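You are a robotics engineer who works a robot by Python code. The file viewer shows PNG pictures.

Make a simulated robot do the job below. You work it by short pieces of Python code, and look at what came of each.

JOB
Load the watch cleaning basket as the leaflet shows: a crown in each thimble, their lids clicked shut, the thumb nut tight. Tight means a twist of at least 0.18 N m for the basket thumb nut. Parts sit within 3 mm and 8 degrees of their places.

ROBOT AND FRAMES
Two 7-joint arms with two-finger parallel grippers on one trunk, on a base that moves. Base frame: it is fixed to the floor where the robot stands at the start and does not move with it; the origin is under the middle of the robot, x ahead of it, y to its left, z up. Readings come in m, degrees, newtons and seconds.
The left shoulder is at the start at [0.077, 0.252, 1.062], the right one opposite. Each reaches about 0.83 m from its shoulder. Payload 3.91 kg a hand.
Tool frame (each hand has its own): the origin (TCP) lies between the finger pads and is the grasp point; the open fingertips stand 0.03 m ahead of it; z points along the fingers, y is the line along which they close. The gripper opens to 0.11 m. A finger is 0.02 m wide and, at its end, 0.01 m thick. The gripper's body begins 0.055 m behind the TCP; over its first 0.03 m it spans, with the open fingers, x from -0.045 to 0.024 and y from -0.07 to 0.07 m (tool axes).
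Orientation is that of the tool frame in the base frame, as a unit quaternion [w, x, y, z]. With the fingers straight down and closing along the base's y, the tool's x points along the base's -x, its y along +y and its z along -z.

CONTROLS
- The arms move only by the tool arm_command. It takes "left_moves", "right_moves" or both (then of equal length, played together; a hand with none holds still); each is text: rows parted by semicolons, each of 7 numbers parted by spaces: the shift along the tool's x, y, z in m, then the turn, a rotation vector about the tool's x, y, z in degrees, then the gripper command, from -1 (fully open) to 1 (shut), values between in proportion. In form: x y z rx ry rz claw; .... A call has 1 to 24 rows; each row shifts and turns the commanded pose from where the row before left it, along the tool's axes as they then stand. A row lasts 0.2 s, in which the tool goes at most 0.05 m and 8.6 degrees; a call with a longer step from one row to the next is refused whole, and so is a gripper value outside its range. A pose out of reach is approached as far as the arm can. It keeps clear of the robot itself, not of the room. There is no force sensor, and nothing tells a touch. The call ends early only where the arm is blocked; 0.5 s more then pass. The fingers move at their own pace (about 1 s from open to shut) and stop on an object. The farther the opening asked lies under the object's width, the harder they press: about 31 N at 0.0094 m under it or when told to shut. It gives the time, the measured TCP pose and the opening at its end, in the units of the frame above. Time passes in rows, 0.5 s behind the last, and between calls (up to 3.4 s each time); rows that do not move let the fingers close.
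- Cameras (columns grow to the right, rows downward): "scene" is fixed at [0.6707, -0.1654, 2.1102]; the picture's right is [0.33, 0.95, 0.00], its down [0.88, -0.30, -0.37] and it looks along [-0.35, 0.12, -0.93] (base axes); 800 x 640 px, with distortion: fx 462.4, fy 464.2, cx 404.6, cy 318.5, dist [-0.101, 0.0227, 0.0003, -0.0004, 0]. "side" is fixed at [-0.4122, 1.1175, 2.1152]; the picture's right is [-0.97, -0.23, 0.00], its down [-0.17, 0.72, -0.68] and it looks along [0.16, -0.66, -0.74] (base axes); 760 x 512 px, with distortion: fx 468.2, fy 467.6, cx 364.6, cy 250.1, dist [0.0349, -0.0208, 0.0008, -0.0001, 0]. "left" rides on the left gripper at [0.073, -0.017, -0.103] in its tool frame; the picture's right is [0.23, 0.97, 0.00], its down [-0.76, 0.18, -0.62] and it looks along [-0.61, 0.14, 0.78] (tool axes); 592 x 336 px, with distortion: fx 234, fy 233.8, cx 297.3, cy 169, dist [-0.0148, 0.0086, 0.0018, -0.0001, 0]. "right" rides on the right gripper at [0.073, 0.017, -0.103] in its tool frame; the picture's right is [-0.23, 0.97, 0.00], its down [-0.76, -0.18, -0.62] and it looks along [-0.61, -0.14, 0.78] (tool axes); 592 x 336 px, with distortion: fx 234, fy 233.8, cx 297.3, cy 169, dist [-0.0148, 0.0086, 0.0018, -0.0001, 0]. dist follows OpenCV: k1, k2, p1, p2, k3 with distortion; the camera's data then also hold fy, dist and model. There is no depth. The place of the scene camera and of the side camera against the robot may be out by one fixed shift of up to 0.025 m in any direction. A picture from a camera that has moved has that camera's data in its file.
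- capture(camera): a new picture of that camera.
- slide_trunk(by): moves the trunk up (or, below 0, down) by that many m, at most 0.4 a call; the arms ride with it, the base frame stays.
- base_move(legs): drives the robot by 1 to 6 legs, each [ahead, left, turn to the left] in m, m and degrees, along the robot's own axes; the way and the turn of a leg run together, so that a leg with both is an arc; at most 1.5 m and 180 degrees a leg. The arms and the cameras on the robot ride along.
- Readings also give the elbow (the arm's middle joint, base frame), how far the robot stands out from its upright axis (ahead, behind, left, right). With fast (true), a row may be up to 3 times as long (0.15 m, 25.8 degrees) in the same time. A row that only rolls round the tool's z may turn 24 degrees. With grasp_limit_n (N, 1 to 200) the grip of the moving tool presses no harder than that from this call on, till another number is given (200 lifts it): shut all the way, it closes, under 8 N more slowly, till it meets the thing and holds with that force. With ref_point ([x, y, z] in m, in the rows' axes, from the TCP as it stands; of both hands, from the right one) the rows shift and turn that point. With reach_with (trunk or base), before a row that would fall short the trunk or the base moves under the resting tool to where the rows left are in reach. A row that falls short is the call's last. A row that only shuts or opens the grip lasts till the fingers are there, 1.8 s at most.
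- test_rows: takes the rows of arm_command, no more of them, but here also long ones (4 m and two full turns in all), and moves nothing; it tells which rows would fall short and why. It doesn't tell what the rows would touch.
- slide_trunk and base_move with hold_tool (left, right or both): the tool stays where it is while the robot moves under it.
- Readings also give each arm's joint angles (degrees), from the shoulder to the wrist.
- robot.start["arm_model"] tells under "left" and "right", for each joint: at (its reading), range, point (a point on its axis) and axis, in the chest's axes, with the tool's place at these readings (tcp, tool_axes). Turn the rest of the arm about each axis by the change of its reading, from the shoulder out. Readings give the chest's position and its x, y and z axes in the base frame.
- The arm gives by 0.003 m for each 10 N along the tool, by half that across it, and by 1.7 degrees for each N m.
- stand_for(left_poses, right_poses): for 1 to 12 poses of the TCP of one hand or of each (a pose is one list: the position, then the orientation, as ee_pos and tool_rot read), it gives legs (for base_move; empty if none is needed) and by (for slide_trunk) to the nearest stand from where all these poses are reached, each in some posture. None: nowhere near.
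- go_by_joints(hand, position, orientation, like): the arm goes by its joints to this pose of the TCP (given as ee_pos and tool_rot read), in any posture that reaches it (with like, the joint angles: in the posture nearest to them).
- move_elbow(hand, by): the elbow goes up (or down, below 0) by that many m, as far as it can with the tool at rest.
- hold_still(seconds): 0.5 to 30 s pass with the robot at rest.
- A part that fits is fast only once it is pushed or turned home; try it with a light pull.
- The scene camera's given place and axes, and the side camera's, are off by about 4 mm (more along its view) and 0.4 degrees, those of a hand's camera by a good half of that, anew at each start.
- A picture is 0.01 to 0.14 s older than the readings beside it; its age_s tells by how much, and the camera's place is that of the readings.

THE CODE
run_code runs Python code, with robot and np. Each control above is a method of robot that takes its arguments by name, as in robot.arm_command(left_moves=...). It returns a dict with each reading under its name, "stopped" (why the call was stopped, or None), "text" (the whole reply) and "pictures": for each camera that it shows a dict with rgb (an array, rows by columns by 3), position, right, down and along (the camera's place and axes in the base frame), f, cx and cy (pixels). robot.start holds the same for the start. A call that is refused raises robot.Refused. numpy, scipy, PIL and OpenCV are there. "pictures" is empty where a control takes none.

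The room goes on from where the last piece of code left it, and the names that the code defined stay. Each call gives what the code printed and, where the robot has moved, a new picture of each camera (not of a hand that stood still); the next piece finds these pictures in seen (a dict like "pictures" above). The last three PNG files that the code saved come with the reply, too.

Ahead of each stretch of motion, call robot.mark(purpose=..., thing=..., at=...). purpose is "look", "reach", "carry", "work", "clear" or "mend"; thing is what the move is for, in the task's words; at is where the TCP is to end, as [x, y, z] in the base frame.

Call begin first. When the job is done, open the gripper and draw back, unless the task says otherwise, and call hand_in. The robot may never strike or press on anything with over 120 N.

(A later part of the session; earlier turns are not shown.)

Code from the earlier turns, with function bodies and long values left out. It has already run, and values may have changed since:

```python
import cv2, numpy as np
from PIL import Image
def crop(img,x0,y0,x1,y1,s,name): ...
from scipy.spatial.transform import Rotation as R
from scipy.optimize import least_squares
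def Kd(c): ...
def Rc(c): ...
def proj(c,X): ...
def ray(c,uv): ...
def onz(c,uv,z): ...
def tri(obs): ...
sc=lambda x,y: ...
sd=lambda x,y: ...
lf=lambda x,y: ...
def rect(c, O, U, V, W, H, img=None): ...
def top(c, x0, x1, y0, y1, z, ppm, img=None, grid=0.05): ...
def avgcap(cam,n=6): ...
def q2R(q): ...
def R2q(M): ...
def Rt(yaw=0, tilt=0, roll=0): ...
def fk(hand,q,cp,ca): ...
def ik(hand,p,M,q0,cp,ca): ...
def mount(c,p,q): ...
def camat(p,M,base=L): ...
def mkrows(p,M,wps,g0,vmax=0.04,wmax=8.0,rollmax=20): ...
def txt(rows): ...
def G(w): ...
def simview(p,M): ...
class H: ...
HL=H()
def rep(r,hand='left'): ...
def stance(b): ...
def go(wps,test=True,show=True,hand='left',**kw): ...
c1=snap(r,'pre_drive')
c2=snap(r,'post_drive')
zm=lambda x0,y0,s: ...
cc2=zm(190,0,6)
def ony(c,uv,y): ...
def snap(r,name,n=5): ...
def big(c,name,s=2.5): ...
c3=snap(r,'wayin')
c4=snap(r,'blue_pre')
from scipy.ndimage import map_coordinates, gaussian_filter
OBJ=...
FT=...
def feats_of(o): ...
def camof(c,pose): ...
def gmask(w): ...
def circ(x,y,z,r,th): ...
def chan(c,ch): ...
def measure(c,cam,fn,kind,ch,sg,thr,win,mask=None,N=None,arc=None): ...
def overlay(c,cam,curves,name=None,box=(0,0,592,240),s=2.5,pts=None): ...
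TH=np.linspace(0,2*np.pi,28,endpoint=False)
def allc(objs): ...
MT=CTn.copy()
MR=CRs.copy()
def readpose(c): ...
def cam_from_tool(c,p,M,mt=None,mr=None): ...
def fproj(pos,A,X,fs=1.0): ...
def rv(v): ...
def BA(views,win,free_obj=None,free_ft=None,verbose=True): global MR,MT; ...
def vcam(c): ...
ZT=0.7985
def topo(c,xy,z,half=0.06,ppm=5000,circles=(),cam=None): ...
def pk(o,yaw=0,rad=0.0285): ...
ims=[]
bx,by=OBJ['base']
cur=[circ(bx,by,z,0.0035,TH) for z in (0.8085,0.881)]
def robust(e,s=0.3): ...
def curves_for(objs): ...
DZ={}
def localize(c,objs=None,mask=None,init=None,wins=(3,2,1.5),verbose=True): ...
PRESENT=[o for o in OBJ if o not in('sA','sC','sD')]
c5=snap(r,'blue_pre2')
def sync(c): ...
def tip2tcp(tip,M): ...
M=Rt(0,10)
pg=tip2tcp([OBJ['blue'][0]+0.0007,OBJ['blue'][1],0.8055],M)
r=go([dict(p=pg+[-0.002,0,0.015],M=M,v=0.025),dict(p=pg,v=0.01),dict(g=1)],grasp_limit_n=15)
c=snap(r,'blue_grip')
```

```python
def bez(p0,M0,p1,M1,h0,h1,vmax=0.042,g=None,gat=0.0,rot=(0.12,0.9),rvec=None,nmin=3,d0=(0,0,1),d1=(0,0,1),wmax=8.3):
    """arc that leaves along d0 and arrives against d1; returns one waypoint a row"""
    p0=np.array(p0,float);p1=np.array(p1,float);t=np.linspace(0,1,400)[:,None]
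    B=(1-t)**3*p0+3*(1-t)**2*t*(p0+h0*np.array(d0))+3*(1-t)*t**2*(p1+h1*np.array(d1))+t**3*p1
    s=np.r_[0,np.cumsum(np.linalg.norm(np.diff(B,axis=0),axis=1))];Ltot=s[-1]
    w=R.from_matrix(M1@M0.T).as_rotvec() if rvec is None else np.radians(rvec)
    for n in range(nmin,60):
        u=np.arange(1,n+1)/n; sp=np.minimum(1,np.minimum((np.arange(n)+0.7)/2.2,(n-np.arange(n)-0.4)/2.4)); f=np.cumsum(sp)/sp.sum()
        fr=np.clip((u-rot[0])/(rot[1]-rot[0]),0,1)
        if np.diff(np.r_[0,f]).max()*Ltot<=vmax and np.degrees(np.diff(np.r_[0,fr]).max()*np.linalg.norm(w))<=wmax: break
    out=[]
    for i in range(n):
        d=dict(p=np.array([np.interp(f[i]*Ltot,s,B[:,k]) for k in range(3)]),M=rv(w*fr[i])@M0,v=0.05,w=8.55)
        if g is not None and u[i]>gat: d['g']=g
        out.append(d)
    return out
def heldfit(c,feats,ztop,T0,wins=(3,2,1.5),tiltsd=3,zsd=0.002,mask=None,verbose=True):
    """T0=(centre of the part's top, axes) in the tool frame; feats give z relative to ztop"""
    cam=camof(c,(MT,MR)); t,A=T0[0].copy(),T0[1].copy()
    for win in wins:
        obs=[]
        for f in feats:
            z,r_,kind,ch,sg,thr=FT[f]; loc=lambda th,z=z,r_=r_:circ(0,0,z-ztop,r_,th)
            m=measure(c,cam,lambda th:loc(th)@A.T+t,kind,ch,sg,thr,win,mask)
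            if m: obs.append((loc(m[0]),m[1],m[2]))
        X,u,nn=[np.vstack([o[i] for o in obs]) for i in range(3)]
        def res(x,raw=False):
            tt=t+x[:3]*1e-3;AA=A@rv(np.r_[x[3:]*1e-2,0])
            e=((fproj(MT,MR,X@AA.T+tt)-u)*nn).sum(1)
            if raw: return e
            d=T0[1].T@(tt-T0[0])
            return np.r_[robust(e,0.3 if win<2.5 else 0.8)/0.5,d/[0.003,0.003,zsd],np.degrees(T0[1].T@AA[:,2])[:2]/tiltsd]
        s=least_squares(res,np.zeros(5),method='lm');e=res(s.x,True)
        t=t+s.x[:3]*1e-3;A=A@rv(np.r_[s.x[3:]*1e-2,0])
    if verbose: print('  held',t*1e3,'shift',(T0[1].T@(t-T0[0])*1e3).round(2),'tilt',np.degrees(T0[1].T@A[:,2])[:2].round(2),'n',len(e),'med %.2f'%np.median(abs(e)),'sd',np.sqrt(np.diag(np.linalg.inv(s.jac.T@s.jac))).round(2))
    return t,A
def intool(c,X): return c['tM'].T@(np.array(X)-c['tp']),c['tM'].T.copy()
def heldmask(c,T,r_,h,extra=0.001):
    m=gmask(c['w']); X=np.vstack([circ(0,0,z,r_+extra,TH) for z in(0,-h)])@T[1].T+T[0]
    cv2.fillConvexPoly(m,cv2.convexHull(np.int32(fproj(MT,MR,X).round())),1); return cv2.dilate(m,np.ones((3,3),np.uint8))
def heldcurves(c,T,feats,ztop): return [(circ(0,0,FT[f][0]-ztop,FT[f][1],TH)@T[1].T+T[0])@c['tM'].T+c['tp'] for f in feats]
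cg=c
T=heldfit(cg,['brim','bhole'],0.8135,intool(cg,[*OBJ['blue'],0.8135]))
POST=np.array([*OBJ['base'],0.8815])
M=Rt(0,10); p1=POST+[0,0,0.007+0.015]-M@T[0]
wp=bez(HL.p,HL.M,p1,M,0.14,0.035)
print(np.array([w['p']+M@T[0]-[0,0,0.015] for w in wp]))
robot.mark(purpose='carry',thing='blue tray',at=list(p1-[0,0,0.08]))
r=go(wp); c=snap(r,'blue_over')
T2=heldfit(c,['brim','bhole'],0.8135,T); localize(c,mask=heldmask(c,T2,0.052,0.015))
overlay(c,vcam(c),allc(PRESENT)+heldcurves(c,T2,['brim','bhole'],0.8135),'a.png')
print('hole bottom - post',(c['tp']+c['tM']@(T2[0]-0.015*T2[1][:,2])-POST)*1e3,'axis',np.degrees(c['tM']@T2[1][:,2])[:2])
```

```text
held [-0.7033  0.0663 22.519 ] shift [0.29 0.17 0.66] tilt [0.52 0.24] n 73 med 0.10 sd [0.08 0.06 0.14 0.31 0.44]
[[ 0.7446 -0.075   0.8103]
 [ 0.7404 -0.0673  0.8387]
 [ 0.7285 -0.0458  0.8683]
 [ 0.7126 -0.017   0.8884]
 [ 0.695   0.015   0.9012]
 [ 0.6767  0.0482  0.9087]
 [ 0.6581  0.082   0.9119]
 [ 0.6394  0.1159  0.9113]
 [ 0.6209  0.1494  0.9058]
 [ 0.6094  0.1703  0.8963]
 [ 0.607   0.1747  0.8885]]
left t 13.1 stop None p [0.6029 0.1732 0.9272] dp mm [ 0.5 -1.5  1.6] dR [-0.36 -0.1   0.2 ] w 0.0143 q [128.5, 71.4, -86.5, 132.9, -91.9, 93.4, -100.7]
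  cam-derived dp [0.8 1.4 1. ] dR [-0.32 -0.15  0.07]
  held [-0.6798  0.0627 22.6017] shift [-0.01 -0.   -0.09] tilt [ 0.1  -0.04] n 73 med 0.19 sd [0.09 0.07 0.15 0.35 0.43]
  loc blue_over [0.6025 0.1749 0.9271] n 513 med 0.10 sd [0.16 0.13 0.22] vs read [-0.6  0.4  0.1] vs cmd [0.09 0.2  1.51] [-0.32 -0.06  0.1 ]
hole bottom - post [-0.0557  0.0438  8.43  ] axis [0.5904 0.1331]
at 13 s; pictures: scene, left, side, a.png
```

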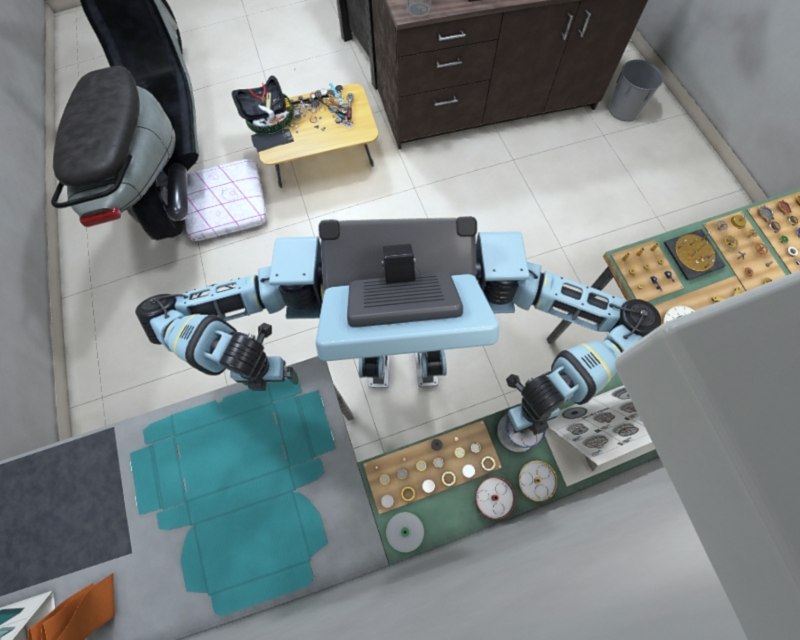

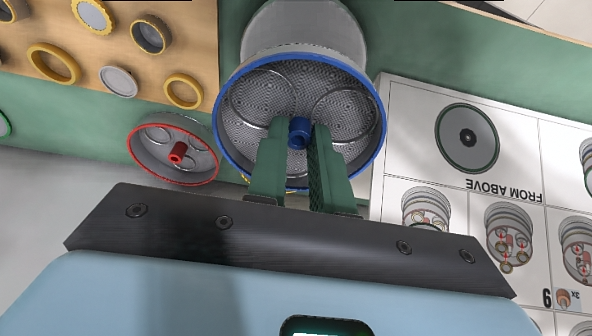

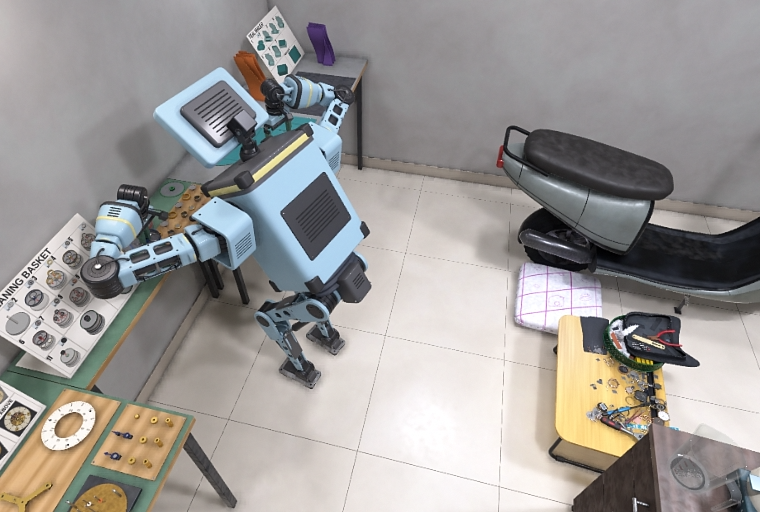

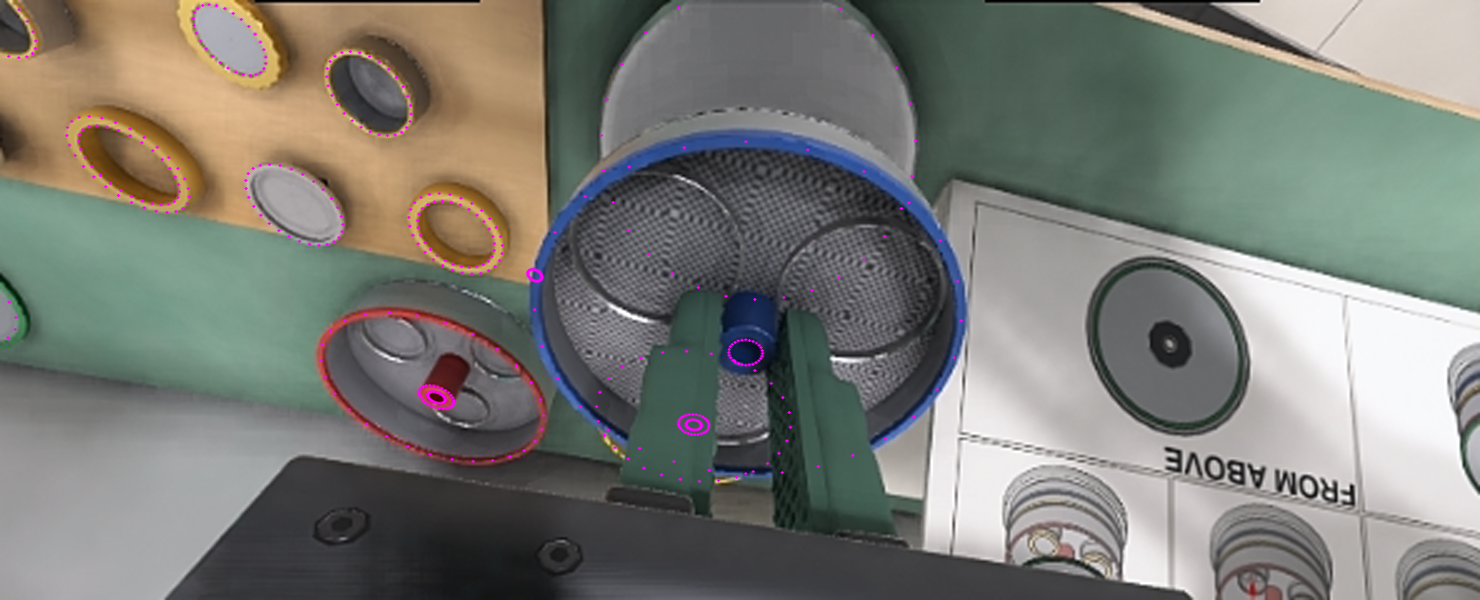

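```python
sync(c);T=T2
def over(T,M,X,h): return np.array(X)-M@(T[0]-h*T[1][:,2])
M=HL.M.copy()
r=go([dict(p=over(T,M,POST+[0,0,-0.012],0.015),v=0.007)]); c=snap(r,'blue_in')
T2=heldfit(c,['brim','bhole'],0.8135,T); localize(c,mask=heldmask(c,T2,0.052,0.015))
overlay(c,vcam(c),allc(PRESENT)+heldcurves(c,T2,['brim'],0.8135),'a.png')
print('hole bottom - post',(c['tp']+c['tM']@(T2[0]-0.015*T2[1][:,2])-POST)*1e3,'axis',np.degrees(c['tM']@T2[1][:,2])[:2])
```

```text
left t 14.0 stop None p [0.6028 0.1741 0.9057] dp mm [ 0.3 -0.7 -0.9] dR [-0.05  0.19  0.22] w 0.0143 q [125.7, 71.6, -87.8, 133.3, -95.1, 91.3, -100.5]
  cam-derived dp [ 0.6  0.3 -0.2] dR [0.11 0.12 0.09]
  held [-0.7051  0.1249 22.5502] shift [0.02 0.06 0.06] tilt [-0.1   0.11] n 69 med 0.11 sd [0.09 0.07 0.15 0.34 0.45]
  loc blue_in [0.6025 0.1749 0.906 ] n 490 med 0.10 sd [0.14 0.11 0.2 ] vs read [-0.3  0.1  0.1] vs cmd [-0.03  0.05 -0.61] [0.11 0.18 0.08]
hole bottom - post [ -0.1016   0.1633 -12.566 ] axis [0.6644 0.1306]
at 14 s; pictures: scene, left, side, a.png
```

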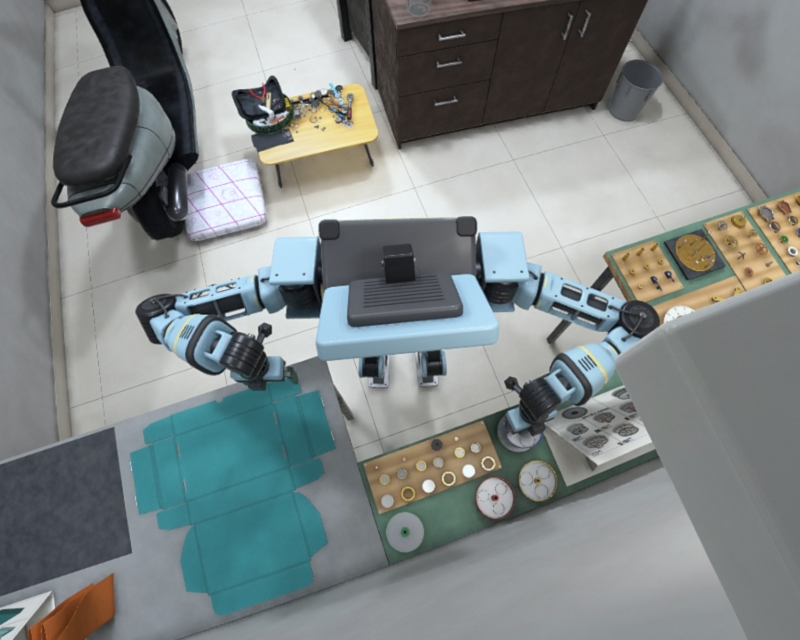

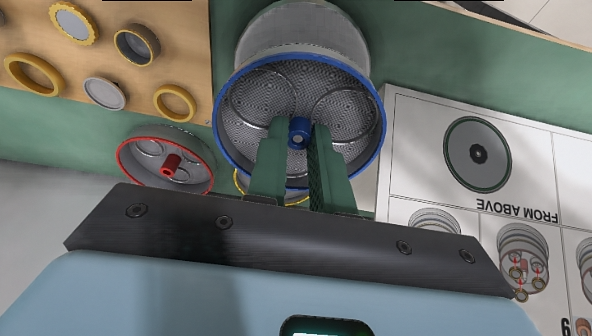

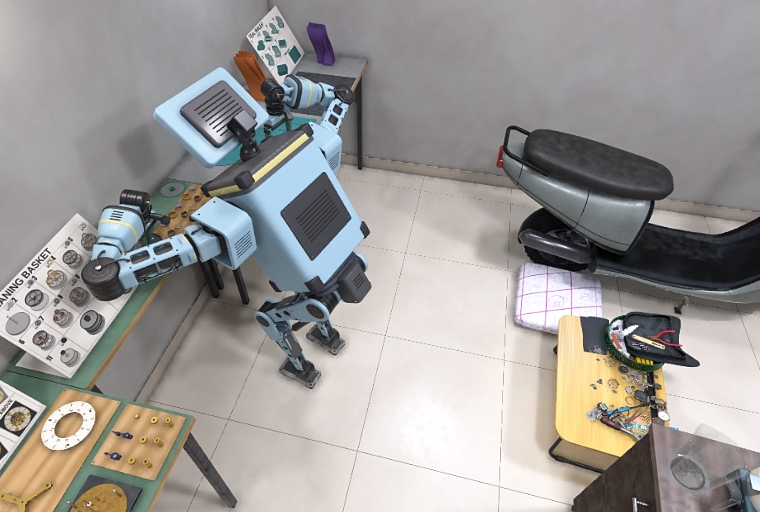

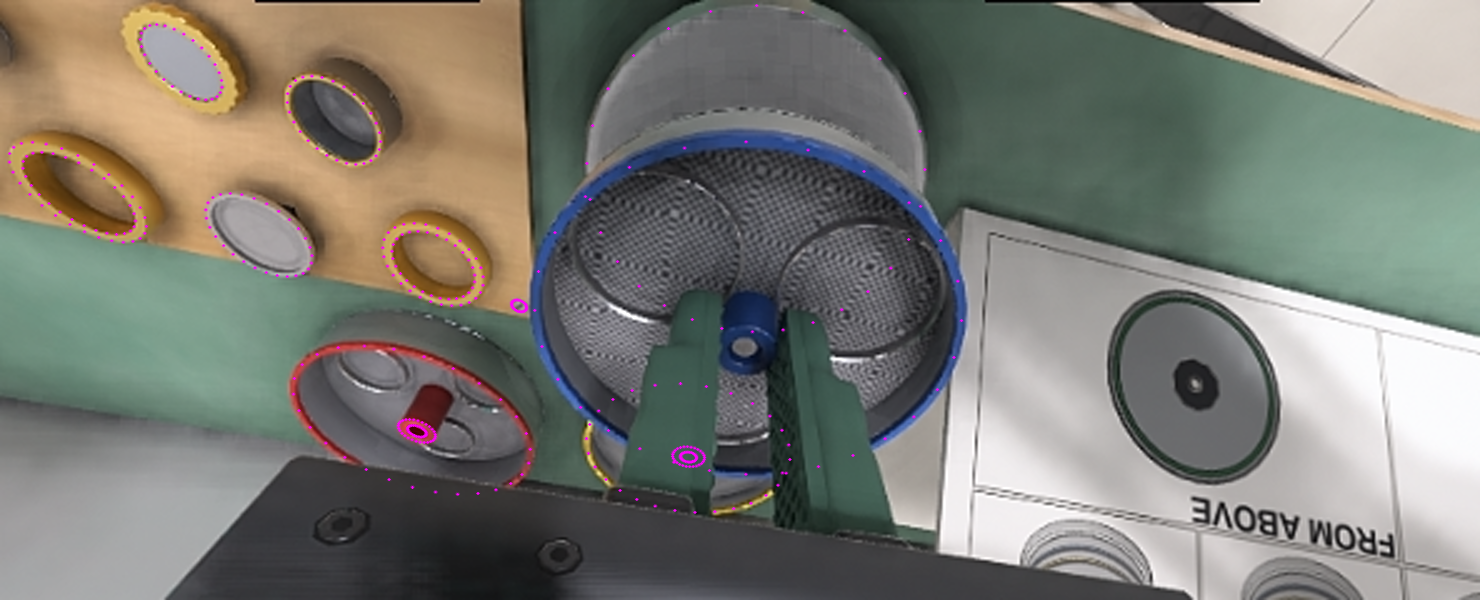

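```python
sync(c);T=T2
M=HL.M.copy(); ZB=0.8085
r=go([dict(p=over(T,M,[*OBJ['base'],ZB+0.008],0.015),v=0.018),dict(p=over(T,M,[*OBJ['base'],ZB-0.0003],0.015),v=0.005)]); c=snap(r,'blue_down')
T2=heldfit(c,['brim'],0.8135,T); localize(c,mask=heldmask(c,T2,0.052,0.015))
overlay(c,vcam(c),allc(PRESENT)+heldcurves(c,T2,['brim'],0.8135),'a.png')
print('hole bottom',(c['tp']+c['tM']@(T2[0]-0.015*T2[1][:,2])-[*OBJ['base'],ZB])*1e3,'axis',np.degrees(c['tM']@T2[1][:,2])[:2])
ctm=camof(c,(MT,MR))
def onx(c,uv,x):
    v=ray(c,uv); t=(x-c['position'][0])/v[:,0]; return c['position']+v*t[:,None]
print(onx(ctm,[[119.5,182],[474,236],[63,243],[516.5,296]],0.024))
```

```text
left t 15.3 stop None p [0.6018 0.1754 0.8478] dp mm [-0.8  0.7  2.5] dR [-0.25 -0.33 -0.22] w 0.0143 q [119.8, 71.8, -93.7, 133.4, -104.5, 84.1, -99.3]
  cam-derived dp [-0.7  0.6  2.5] dR [-0.29 -0.35 -0.02]
  held [-0.7975  0.0606 22.5861] shift [ 0.1  -0.06 -0.02] tilt [ 0.18 -0.15] n 56 med 0.09 sd [0.09 0.07 0.15 0.34 0.51]
  loc blue_down [0.602  0.1751 0.8485] n 315 med 0.10 sd [0.11 0.11 0.2 ] vs read [-0.1  0.1  0.5] vs cmd [-0.56  0.37  3.23] [-0.15 -0.15 -0.1 ]
hole bottom [-0.4066  0.246   2.9227] axis [0.6955 0.1239]
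[[ 0.024  -0.0528 -0.0554]
 [ 0.024   0.052  -0.0553]
 [ 0.024  -0.0531 -0.0734]
 [ 0.024   0.0521 -0.0735]]
at 15 s; pictures: scene, left, side, a.png
```

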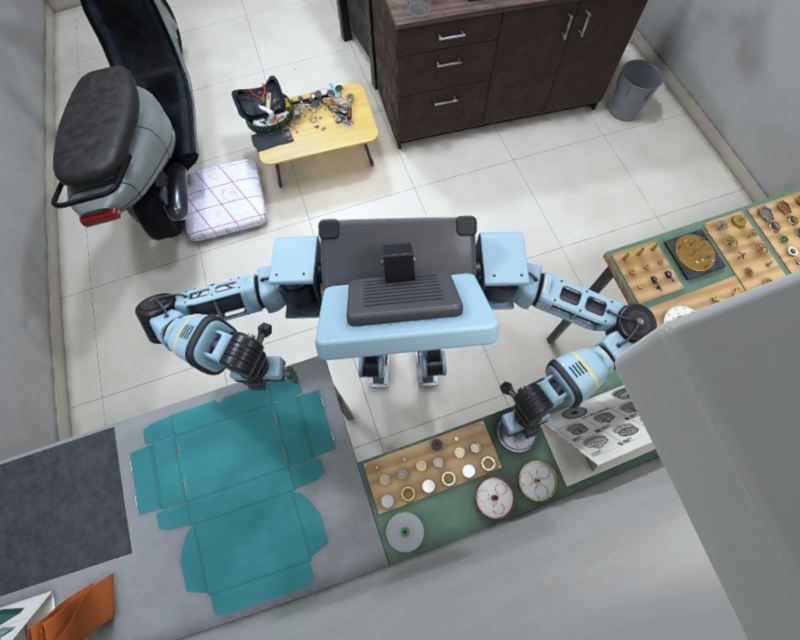

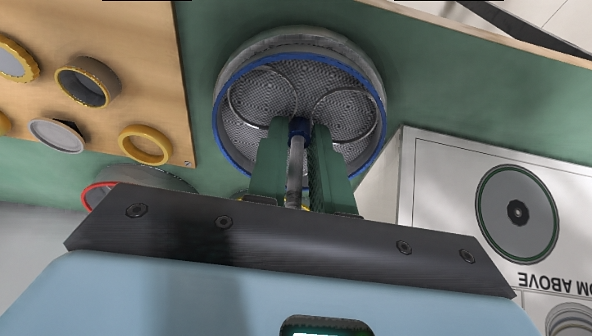

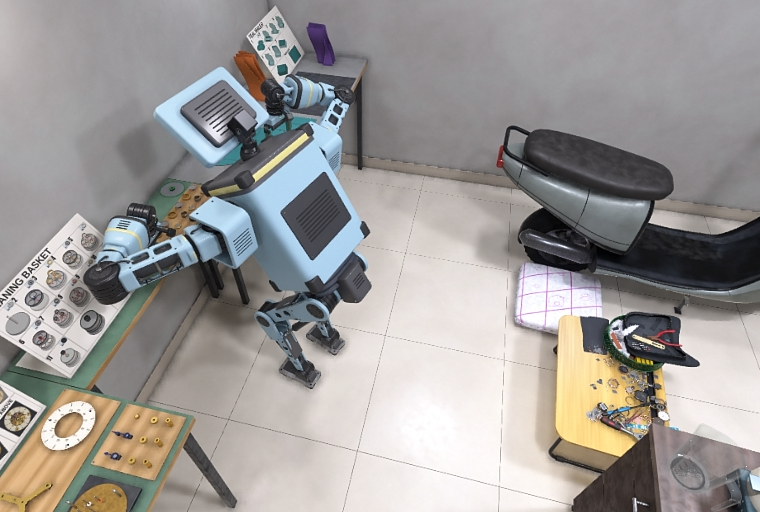

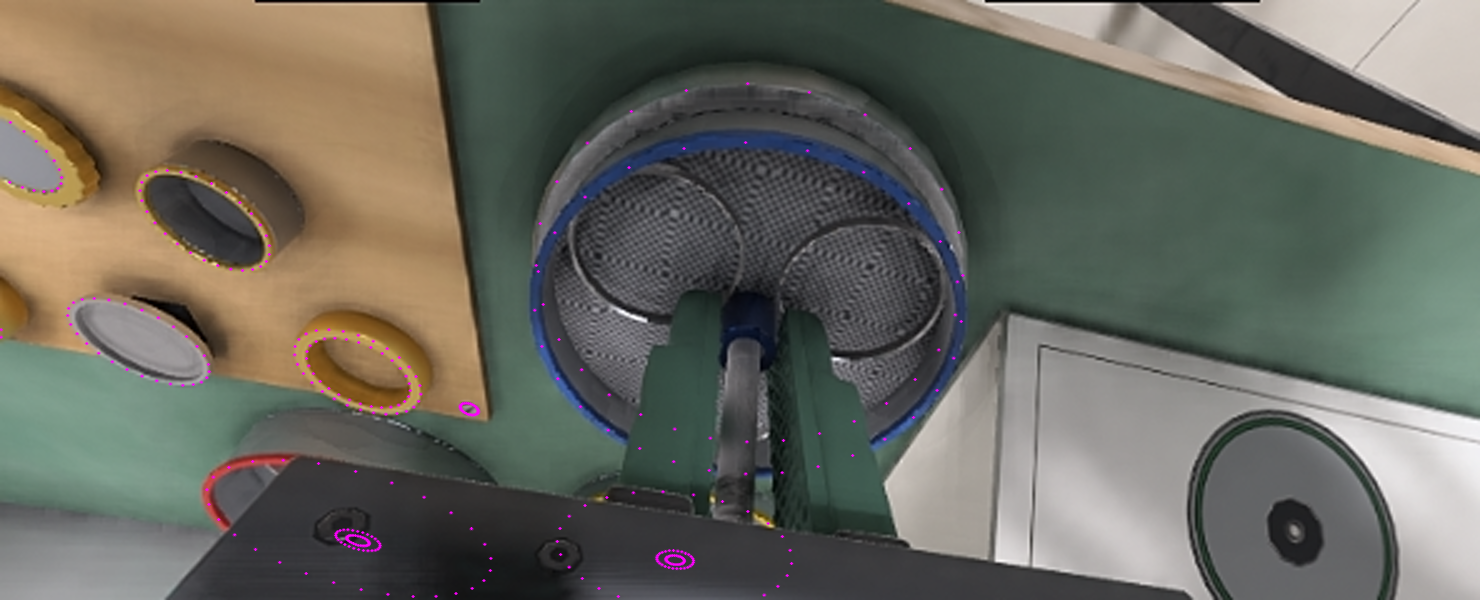

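```python
cd=c
c=snap(r,'blue_down2'); localize(c,mask=heldmask(c,T2,0.052,0.015))
cur=[circ(*OBJ['blue'],z,0.0515,np.linspace(2,4.3,16)) for z in(0.7985,0.7955)]
i1=overlay(cg,vcam(cg),cur,box=(215,25,385,100),s=8)
cur=[circ(*OBJ['base'],z,r_,np.linspace(2,4.3,16)) for z,r_ in((0.8085,0.0515),(0.8085,0.0548),(0.7985,0.0548))]
i2=overlay(c,vcam(c),cur,box=(215,10,385,85),s=8)
Image.fromarray(np.vstack([i1,i2])).save('a.png')
cur=[circ(*OBJ['red'],z,0.0515,np.linspace(2,5,24)) for z in(0.7985,0.7955)]+[circ(*OBJ['red'],0.80,0.008,TH),circ(*OBJ['red'],0.80,0.05,np.linspace(-1,2.5,24))]
overlay(cg,vcam(cg),cur,'b.png',box=(385,85,592,235),s=7)
```

```text
cam-derived dp [-0.7  0.6  2.5] dR [-0.29 -0.35 -0.02]
  loc blue_down2 [0.602  0.1751 0.8485] n 315 med 0.10 sd [0.11 0.11 0.2 ] vs read [-0.1  0.1  0.5] vs cmd [-0.54  0.37  3.23] [-0.14 -0.15 -0.11]
at 15 s; pictures: a.png, b.png
```

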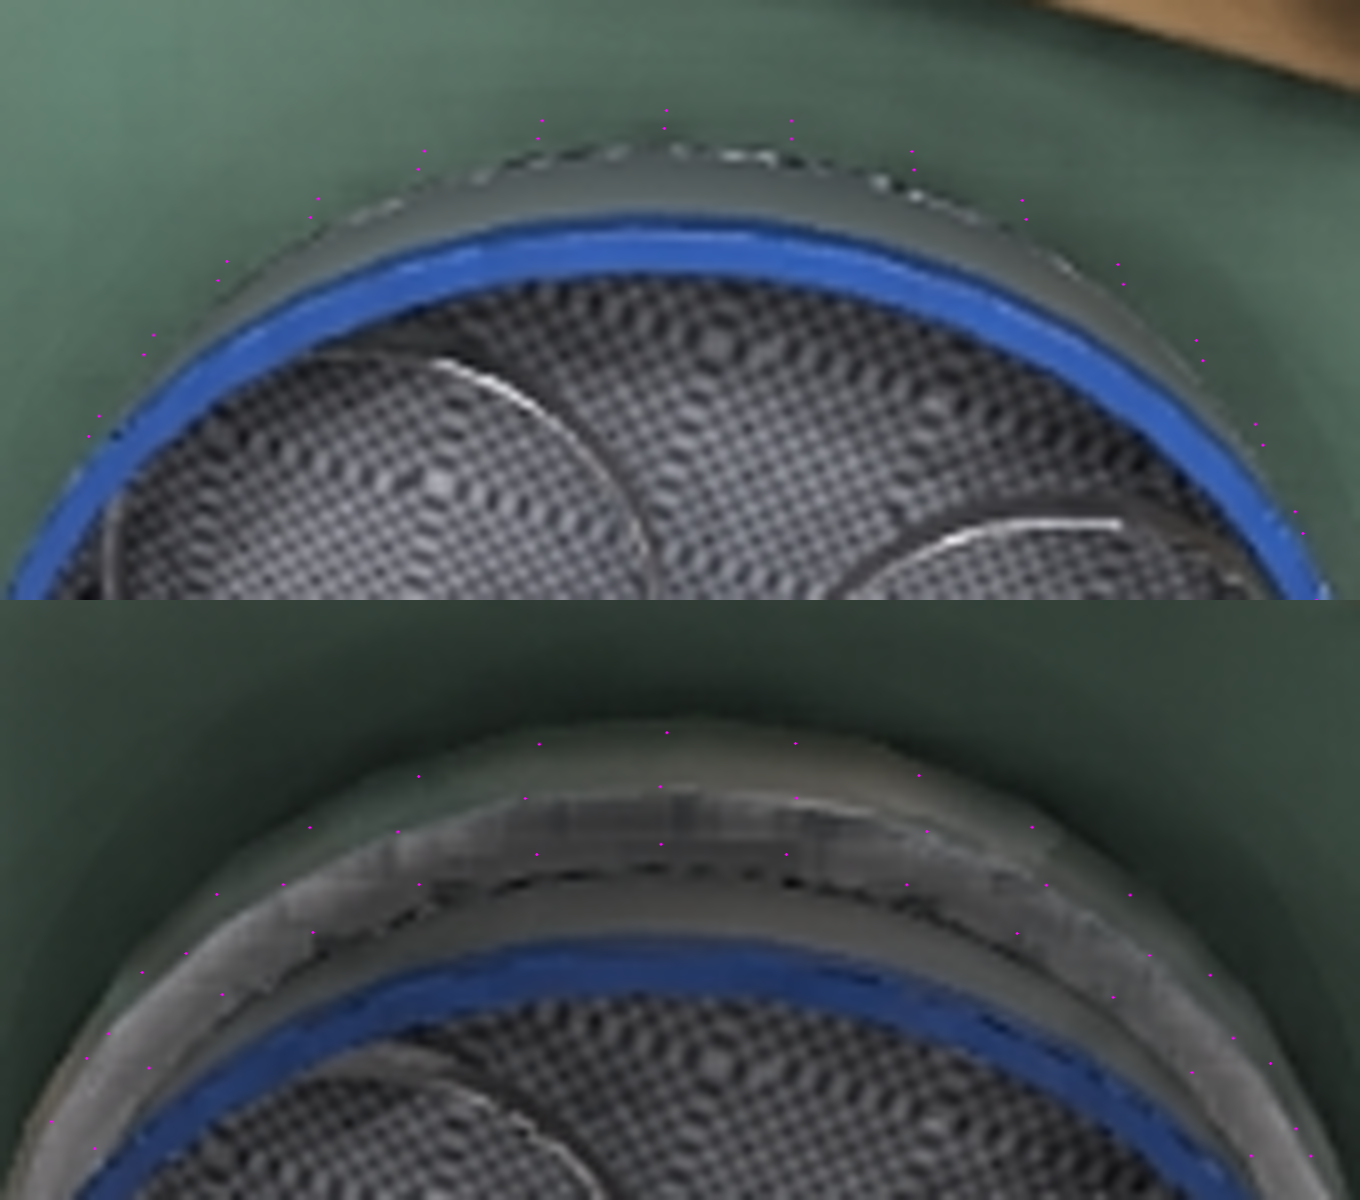

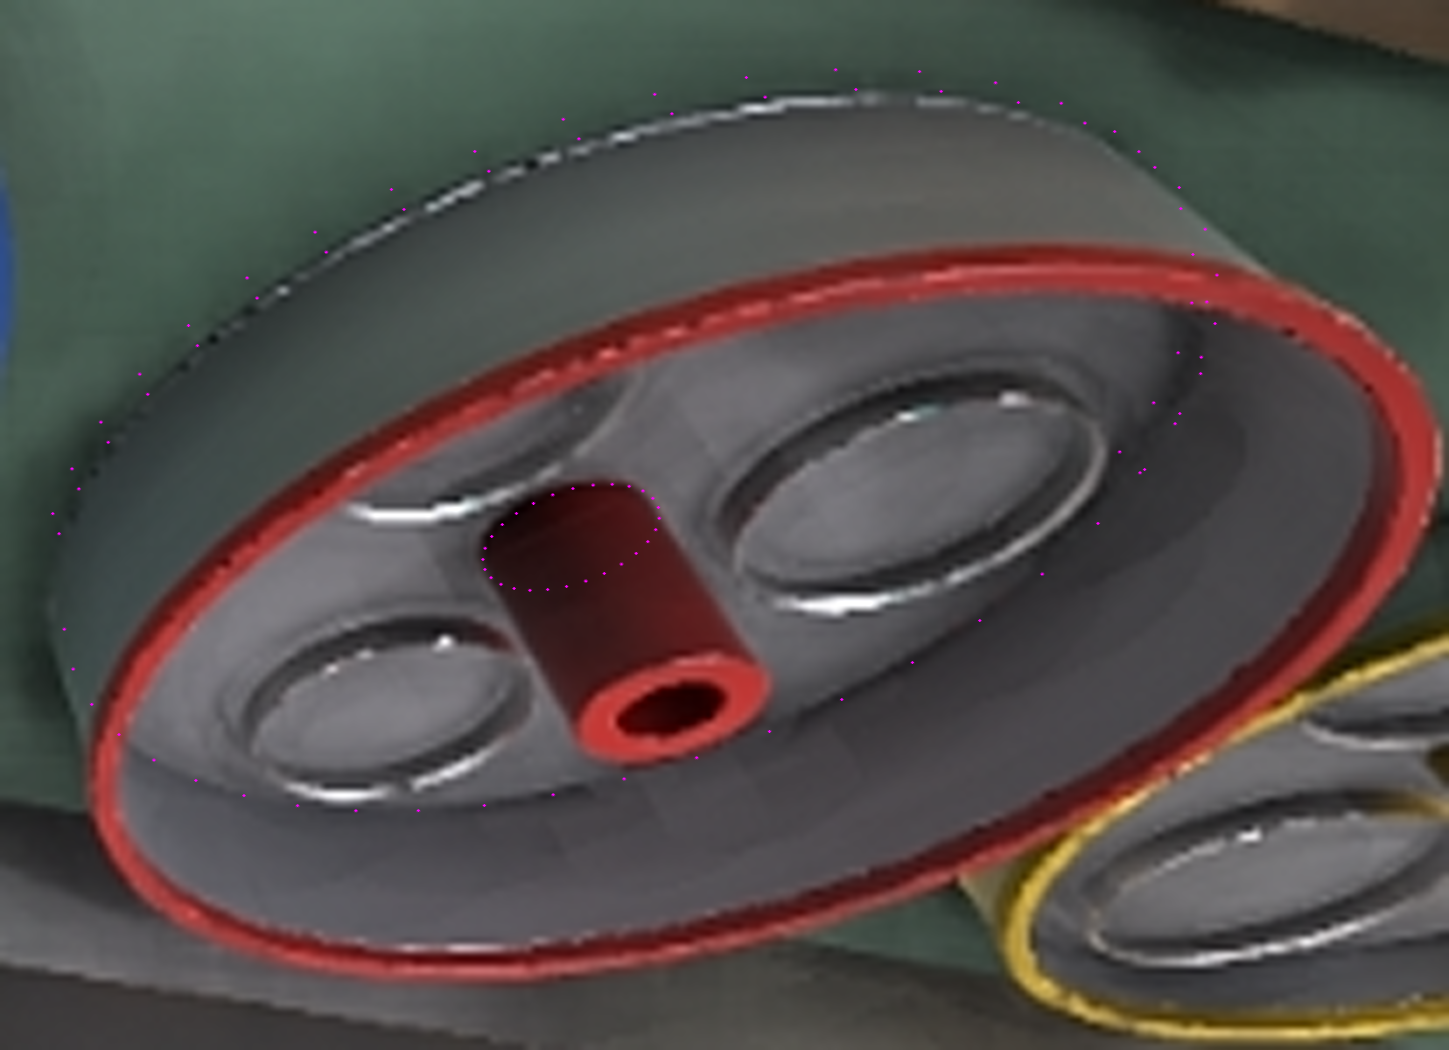

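```python
def status(c,T,feats,ztop,h,tgt,r_,name='a.png',extra=[]):
    T2=heldfit(c,feats,ztop,T); localize(c,mask=heldmask(c,T2,r_,h))
    if name: overlay(c,vcam(c),allc(PRESENT)+heldcurves(c,T2,feats,ztop)+extra,name)
    d=(c['tp']+c['tM']@(T2[0]-h*T2[1][:,2])-tgt)
    print('  part bottom - target',d*1e3,'axis',np.degrees(c['tM']@T2[1][:,2])[:2]); return T2,d
r=go([dict(p=HL.p-[0,0,0.0025],n=2)]); c=snap(r,'blue_press')
T2,d=status(c,T,['brim'],0.8135,0.015,[*OBJ['base'],ZB],0.052); print(r['chest position'])
```

```text
left t 15.8 stop None p [0.6018 0.1754 0.8478] dp mm [-0.8  0.7  5. ] dR [-0.25 -0.33 -0.22] w 0.0143 q [119.8, 71.8, -93.7, 133.5, -104.6, 84.1, -99.3]
  cam-derived dp [-0.8  0.6  4.9] dR [-0.3  -0.4  -0.01]
  held [-0.8273  0.0531 22.6085] shift [ 0.13 -0.07 -0.03] tilt [ 0.18 -0.21] n 56 med 0.09 sd [0.09 0.07 0.15 0.34 0.51]
  loc blue_press [0.602  0.1751 0.8485] n 316 med 0.10 sd [0.11 0.1  0.2 ] vs read [-0.1  0.1  0.5] vs cmd [-0.57  0.38  5.74] [-0.14 -0.2  -0.1 ]
  part bottom - target [-0.3549  0.2598  2.9193] axis [0.642  0.0635]
[0.1703, -0.013, 1.0751]
at 16 s; pictures: scene, side, a.png
```

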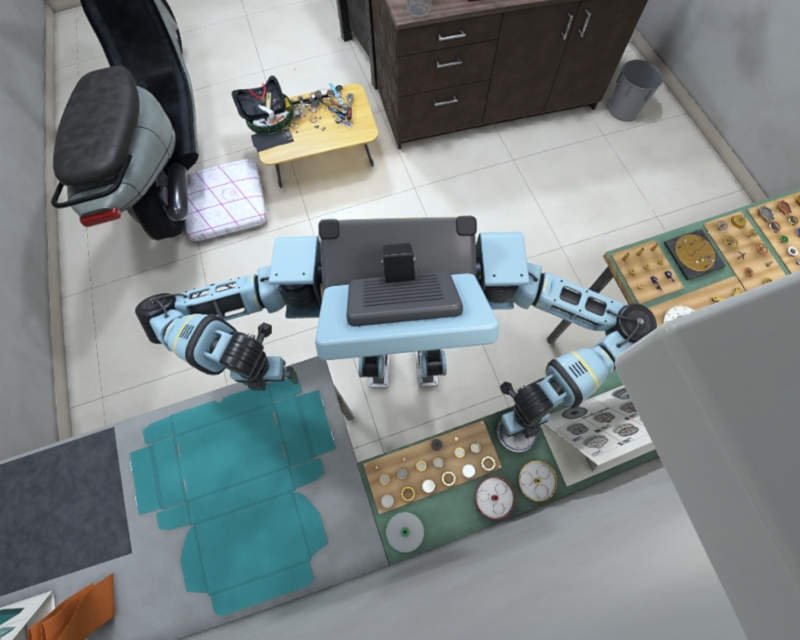

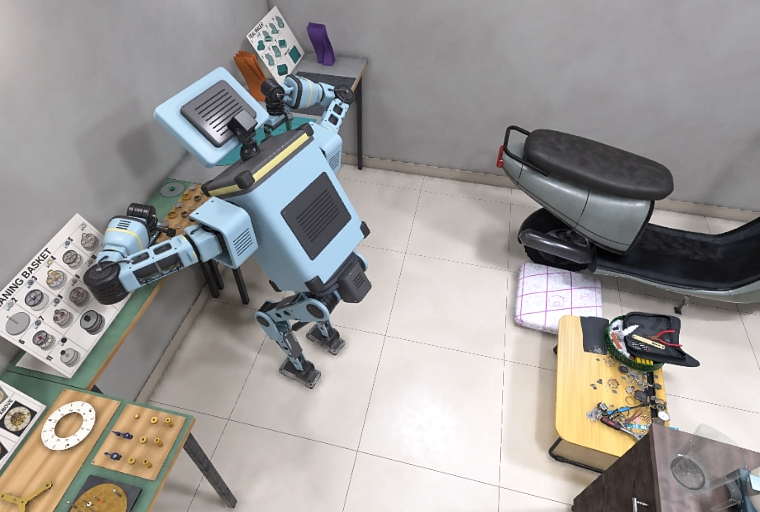

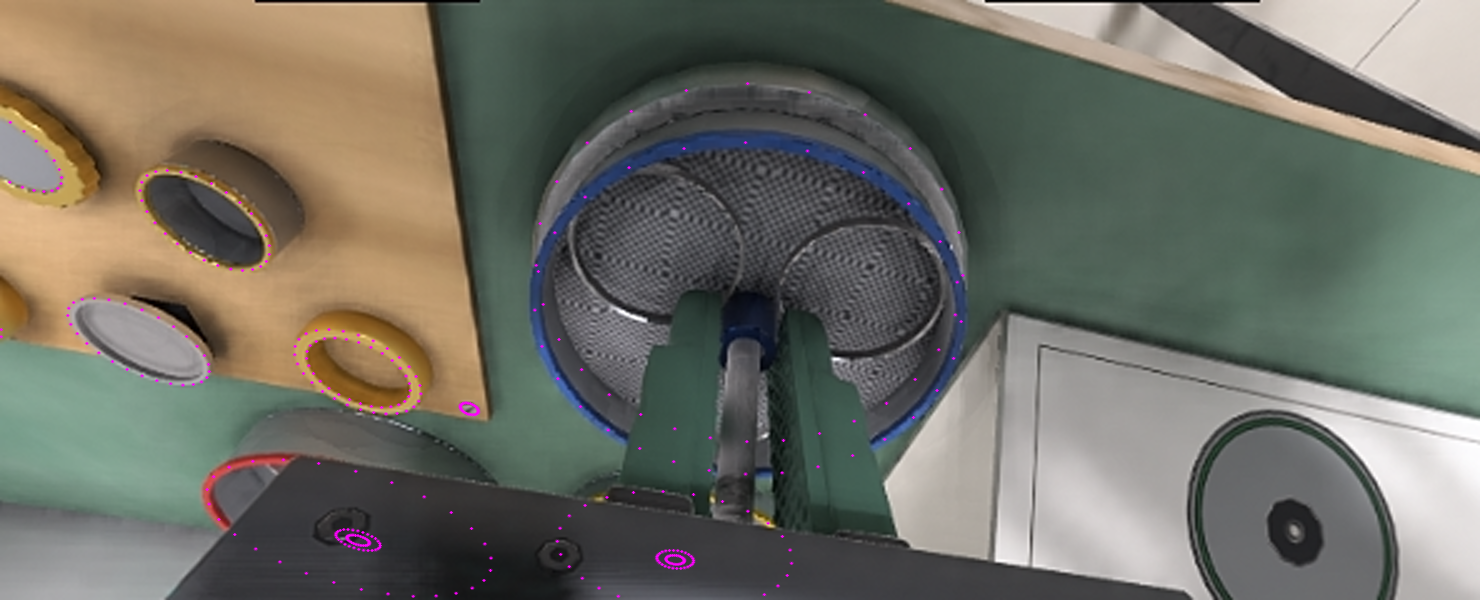

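```python
cp_=c
pr=np.array([OBJ['ring1'][0]-0.004,OBJ['ring1'][1],0.8025+0.0045+0.03])
robot.mark(purpose='clear',thing='blue tray',at=list(HL.p+[0,0,0.08]))
p0=HL.p+[0,0,0.0048]
r=go([dict(p=p0),dict(g=G(0.034)),dict(p=p0+[0,0,0.012]),dict(p=p0+[0,0,0.04]),dict(p=p0+[0,0,0.066])],show=False)
c=snap(r,'blue_left'); localize(c); big(c,'b.png')
```

```text
cam-derived dp [-0.9  1.7  0.3] dR [-0.04  0.02 -0.04]
  loc blue_left [0.6023 0.1757 0.913 ] n 565 med 0.10 sd [0.14 0.11 0.18] vs read [ 0.3 -0.3 -0.2] vs cmd [-0.24  0.96 -0.55] [-0.06  0.14 -0.14]
at 17 s; pictures: scene, left, side, b.png
```

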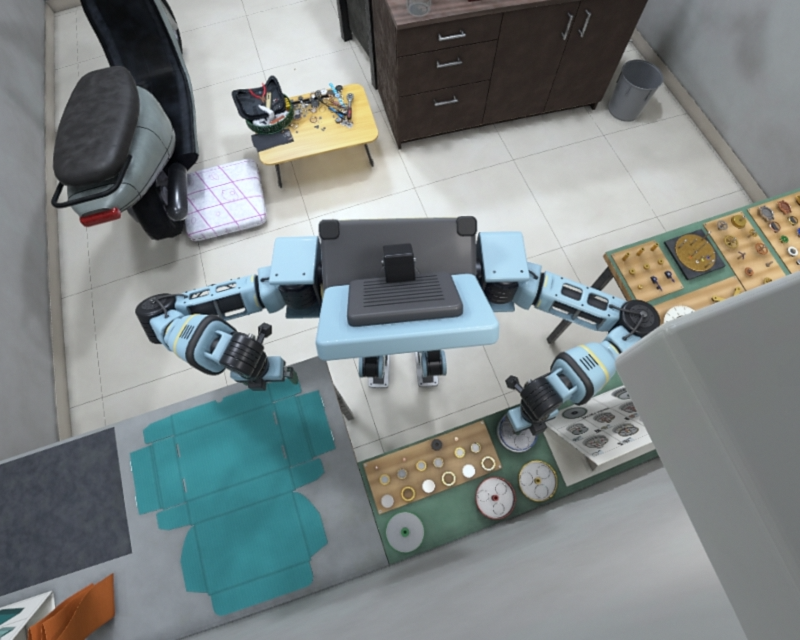

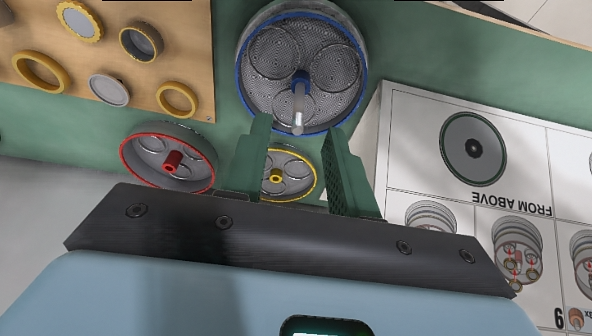

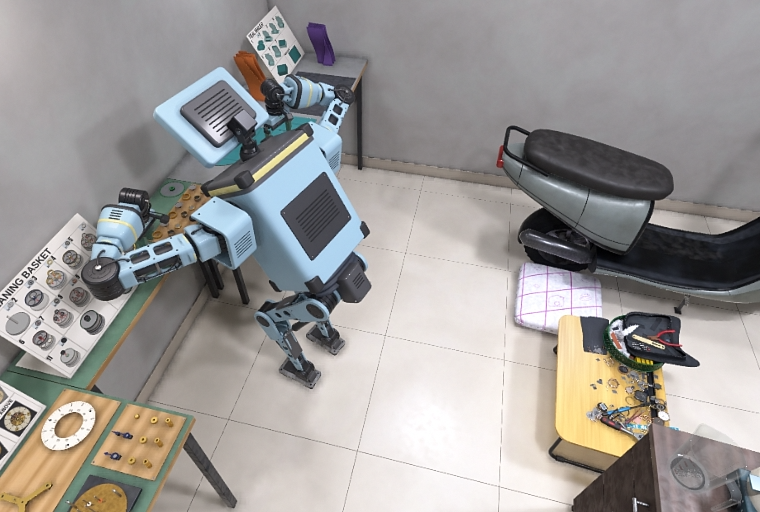

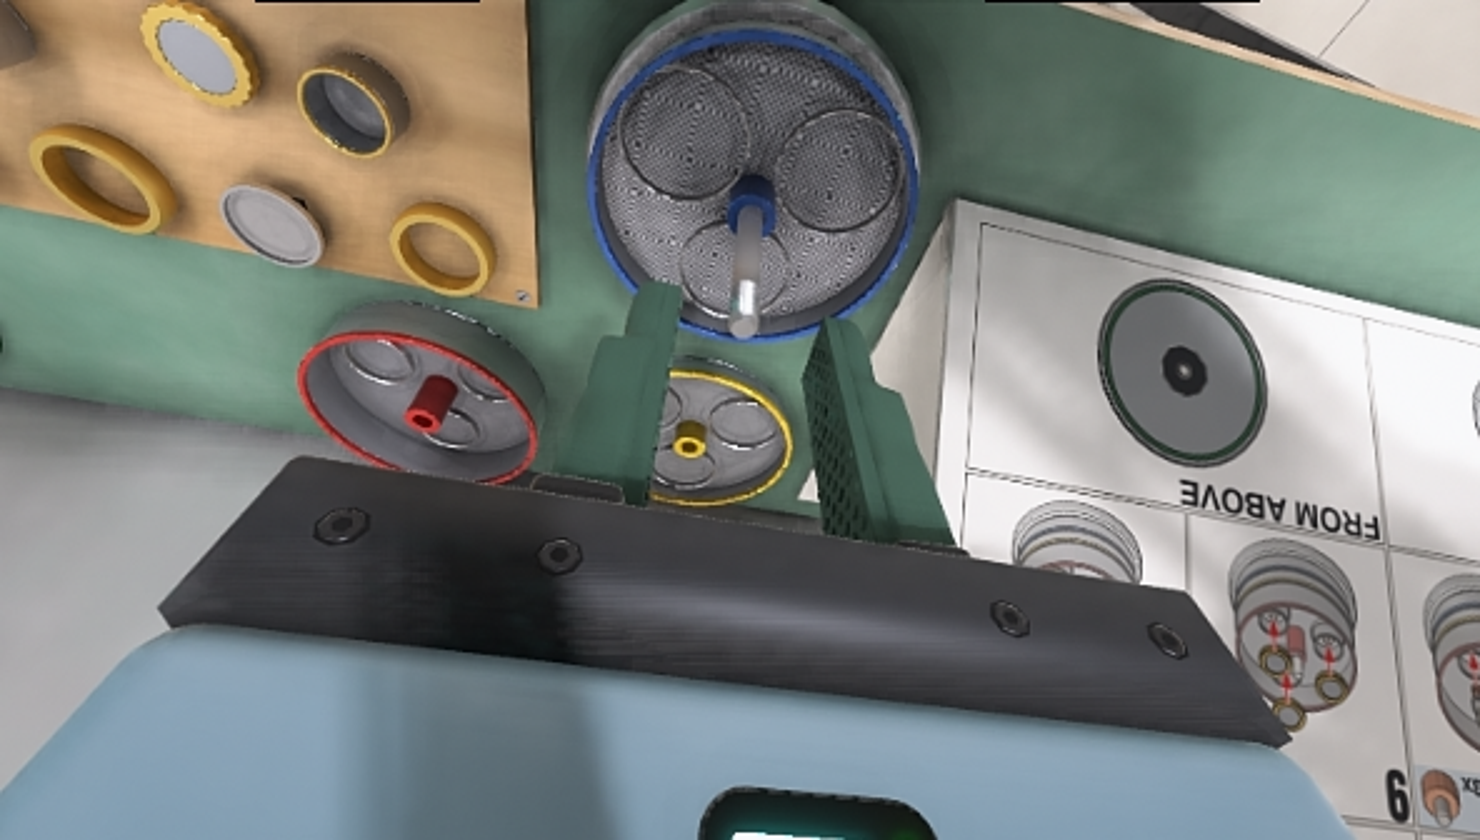

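```python
def objfit(c,o,feats=None,ztop=None,wins=(3,2,1.5),mask=None,zsd=0.003,tiltsd=3,xyz=None):
    feats=feats or feats_of(o); ztop=ztop or FT[feats[0]][0]
    X=xyz if xyz is not None else [*OBJ[o],ztop+DZ.get(o,0)]
    t,A=heldfit(c,feats,ztop,intool(c,X),wins=wins,mask=mask,verbose=False,zsd=zsd,tiltsd=tiltsd)
    P_=c['tp']+c['tM']@t; ax=np.degrees(c['tM']@A[:,2])[:2]
    print('  ',o,P_,'vs expected',((P_-X)*1e3).round(2),'tilt',ax.round(1)); return P_,ax
OBJ['blue']=list(OBJ['base']);DZ['blue']=0.013
P_,_=objfit(c,'blue',['brim'],tiltsd=0.2)
OBJ['blue']=list(P_[:2]);DZ['blue']=P_[2]-FT['brim'][0]
_feats_of=feats_of
ONPOST={'blue':['brim']}
def feats_of(o): return ONPOST[o] if o in ONPOST else _feats_of(o)
PRESENT.append('blue')
zt=0.8135+DZ['blue']
Image.fromarray(np.hstack([topo(cc,OBJ['blue'],zt-0.0105,ppm=6000,circles=[(*p,0.020) for p in pk('blue')]) for cc in (c,cp_)])).save('a.png')
# bench height from the gap between the two benches
for cc,uvs in ((c3,[[90,75],[110,131]]),(c4,[[30,29],[70,98]]),(cg,[[5,107],[25,130]])):
    I=chan(cc,'lum');o_=[]
    for u,v in uvs:
        xs=np.arange(max(u-8,0),u+8,0.05); pr_=map_coordinates(I,[0*xs+v,xs],order=3); o_.append([xs[pr_.argmin()],v])
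    print([onz(vcam(cc),o_,z)[:,:2].round(4).tolist() for z in(0.7955,0.7985)])
```

```text
blue [0.607  0.1749 0.8254] vs expected [-0.    0.12 -0.64] tilt [0. 0.]
[[[0.6999, -0.2662], [0.772, -0.2663]], [[0.6982, -0.2638], [0.7695, -0.2639]]]
[[[0.7368, -0.2665], [0.7927, -0.2667]], [[0.7352, -0.2635], [0.7901, -0.2637]]]
[[[0.7822, -0.2679], [0.8023, -0.268]], [[0.7791, -0.2637], [0.7987, -0.2638]]]
at 17 s; pictures: a.png
```

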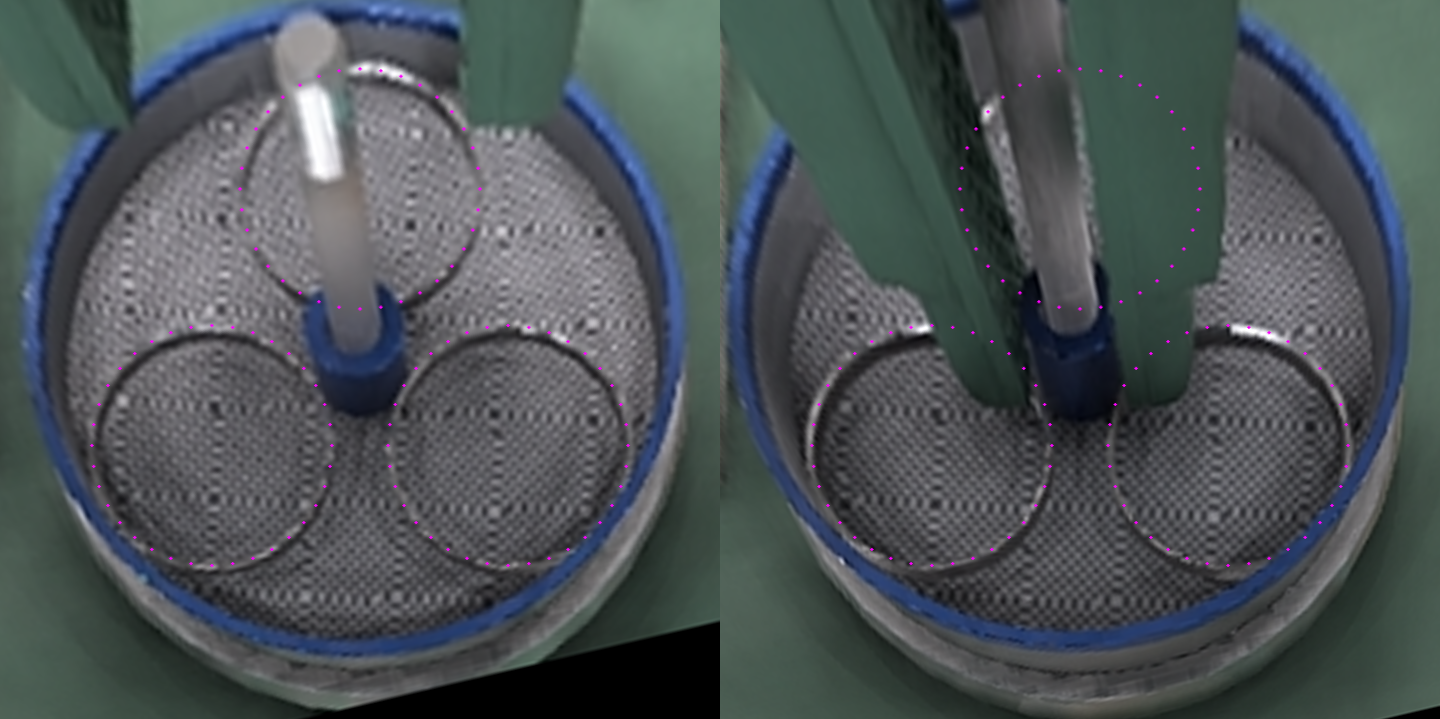

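```python
for cc,uvs in ((c2,[[8,92],[14,99]]),(c3,[[90,75],[110,131]]),(c4,[[30,29],[70,98]]),(cg,[[5,107],[25,130]])):
    I=chan(cc,'lum');o_=[];o2=[]
    for u,v in uvs:
        xs=np.arange(max(u-8,0),u+8,0.05); pr_=map_coordinates(I,[0*xs+v,xs],order=3); d=np.gradient(pr_); o_.append([xs[d.argmax()],v]);o2.append([xs[d.argmin()],v])
    print('green edge',[onz(vcam(cc),o_,z)[:,1].round(4).tolist() for z in(0.7955,0.7985)],'grey edge',[onz(vcam(cc),o2,z)[:,1].round(4).tolist() for z in(0.7955,0.7985)])
T48=np.linspace(0,2*np.pi,60,endpoint=False)
cur=[circ(*OBJ['base'],z,r_,T48) for z,r_ in ((0.8085,0.055),(0.7985,0.055))]
i1=overlay(c3,vcam(c3),cur,box=(445,20,592,140),s=5);i2=overlay(c1,vcam(c1),cur,box=(120,50,267,170),s=5)
Image.fromarray(np.hstack([i1,i2])).save('a.png')
overlay(cg,vcam(cg),[],'b.png',box=(0,30,200,170),s=7)
overlay(c,vcam(c),[],'c.png',box=(220,0,385,145),s=8)
```

```text
green edge [[-0.2662, -0.2659], [-0.2624, -0.262]] grey edge [[-0.2689, -0.2688], [-0.2651, -0.265]]
green edge [[-0.2652, -0.2652], [-0.2629, -0.2628]] grey edge [[-0.2674, -0.2677], [-0.265, -0.2653]]
green edge [[-0.2655, -0.2657], [-0.2625, -0.2627]] grey edge [[-0.2677, -0.2679], [-0.2646, -0.2649]]
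green edge [[-0.2669, -0.267], [-0.2628, -0.2629]] grey edge [[-0.2691, -0.2692], [-0.2649, -0.265]]
at 17 s; pictures: a.png, b.png, c.png
```

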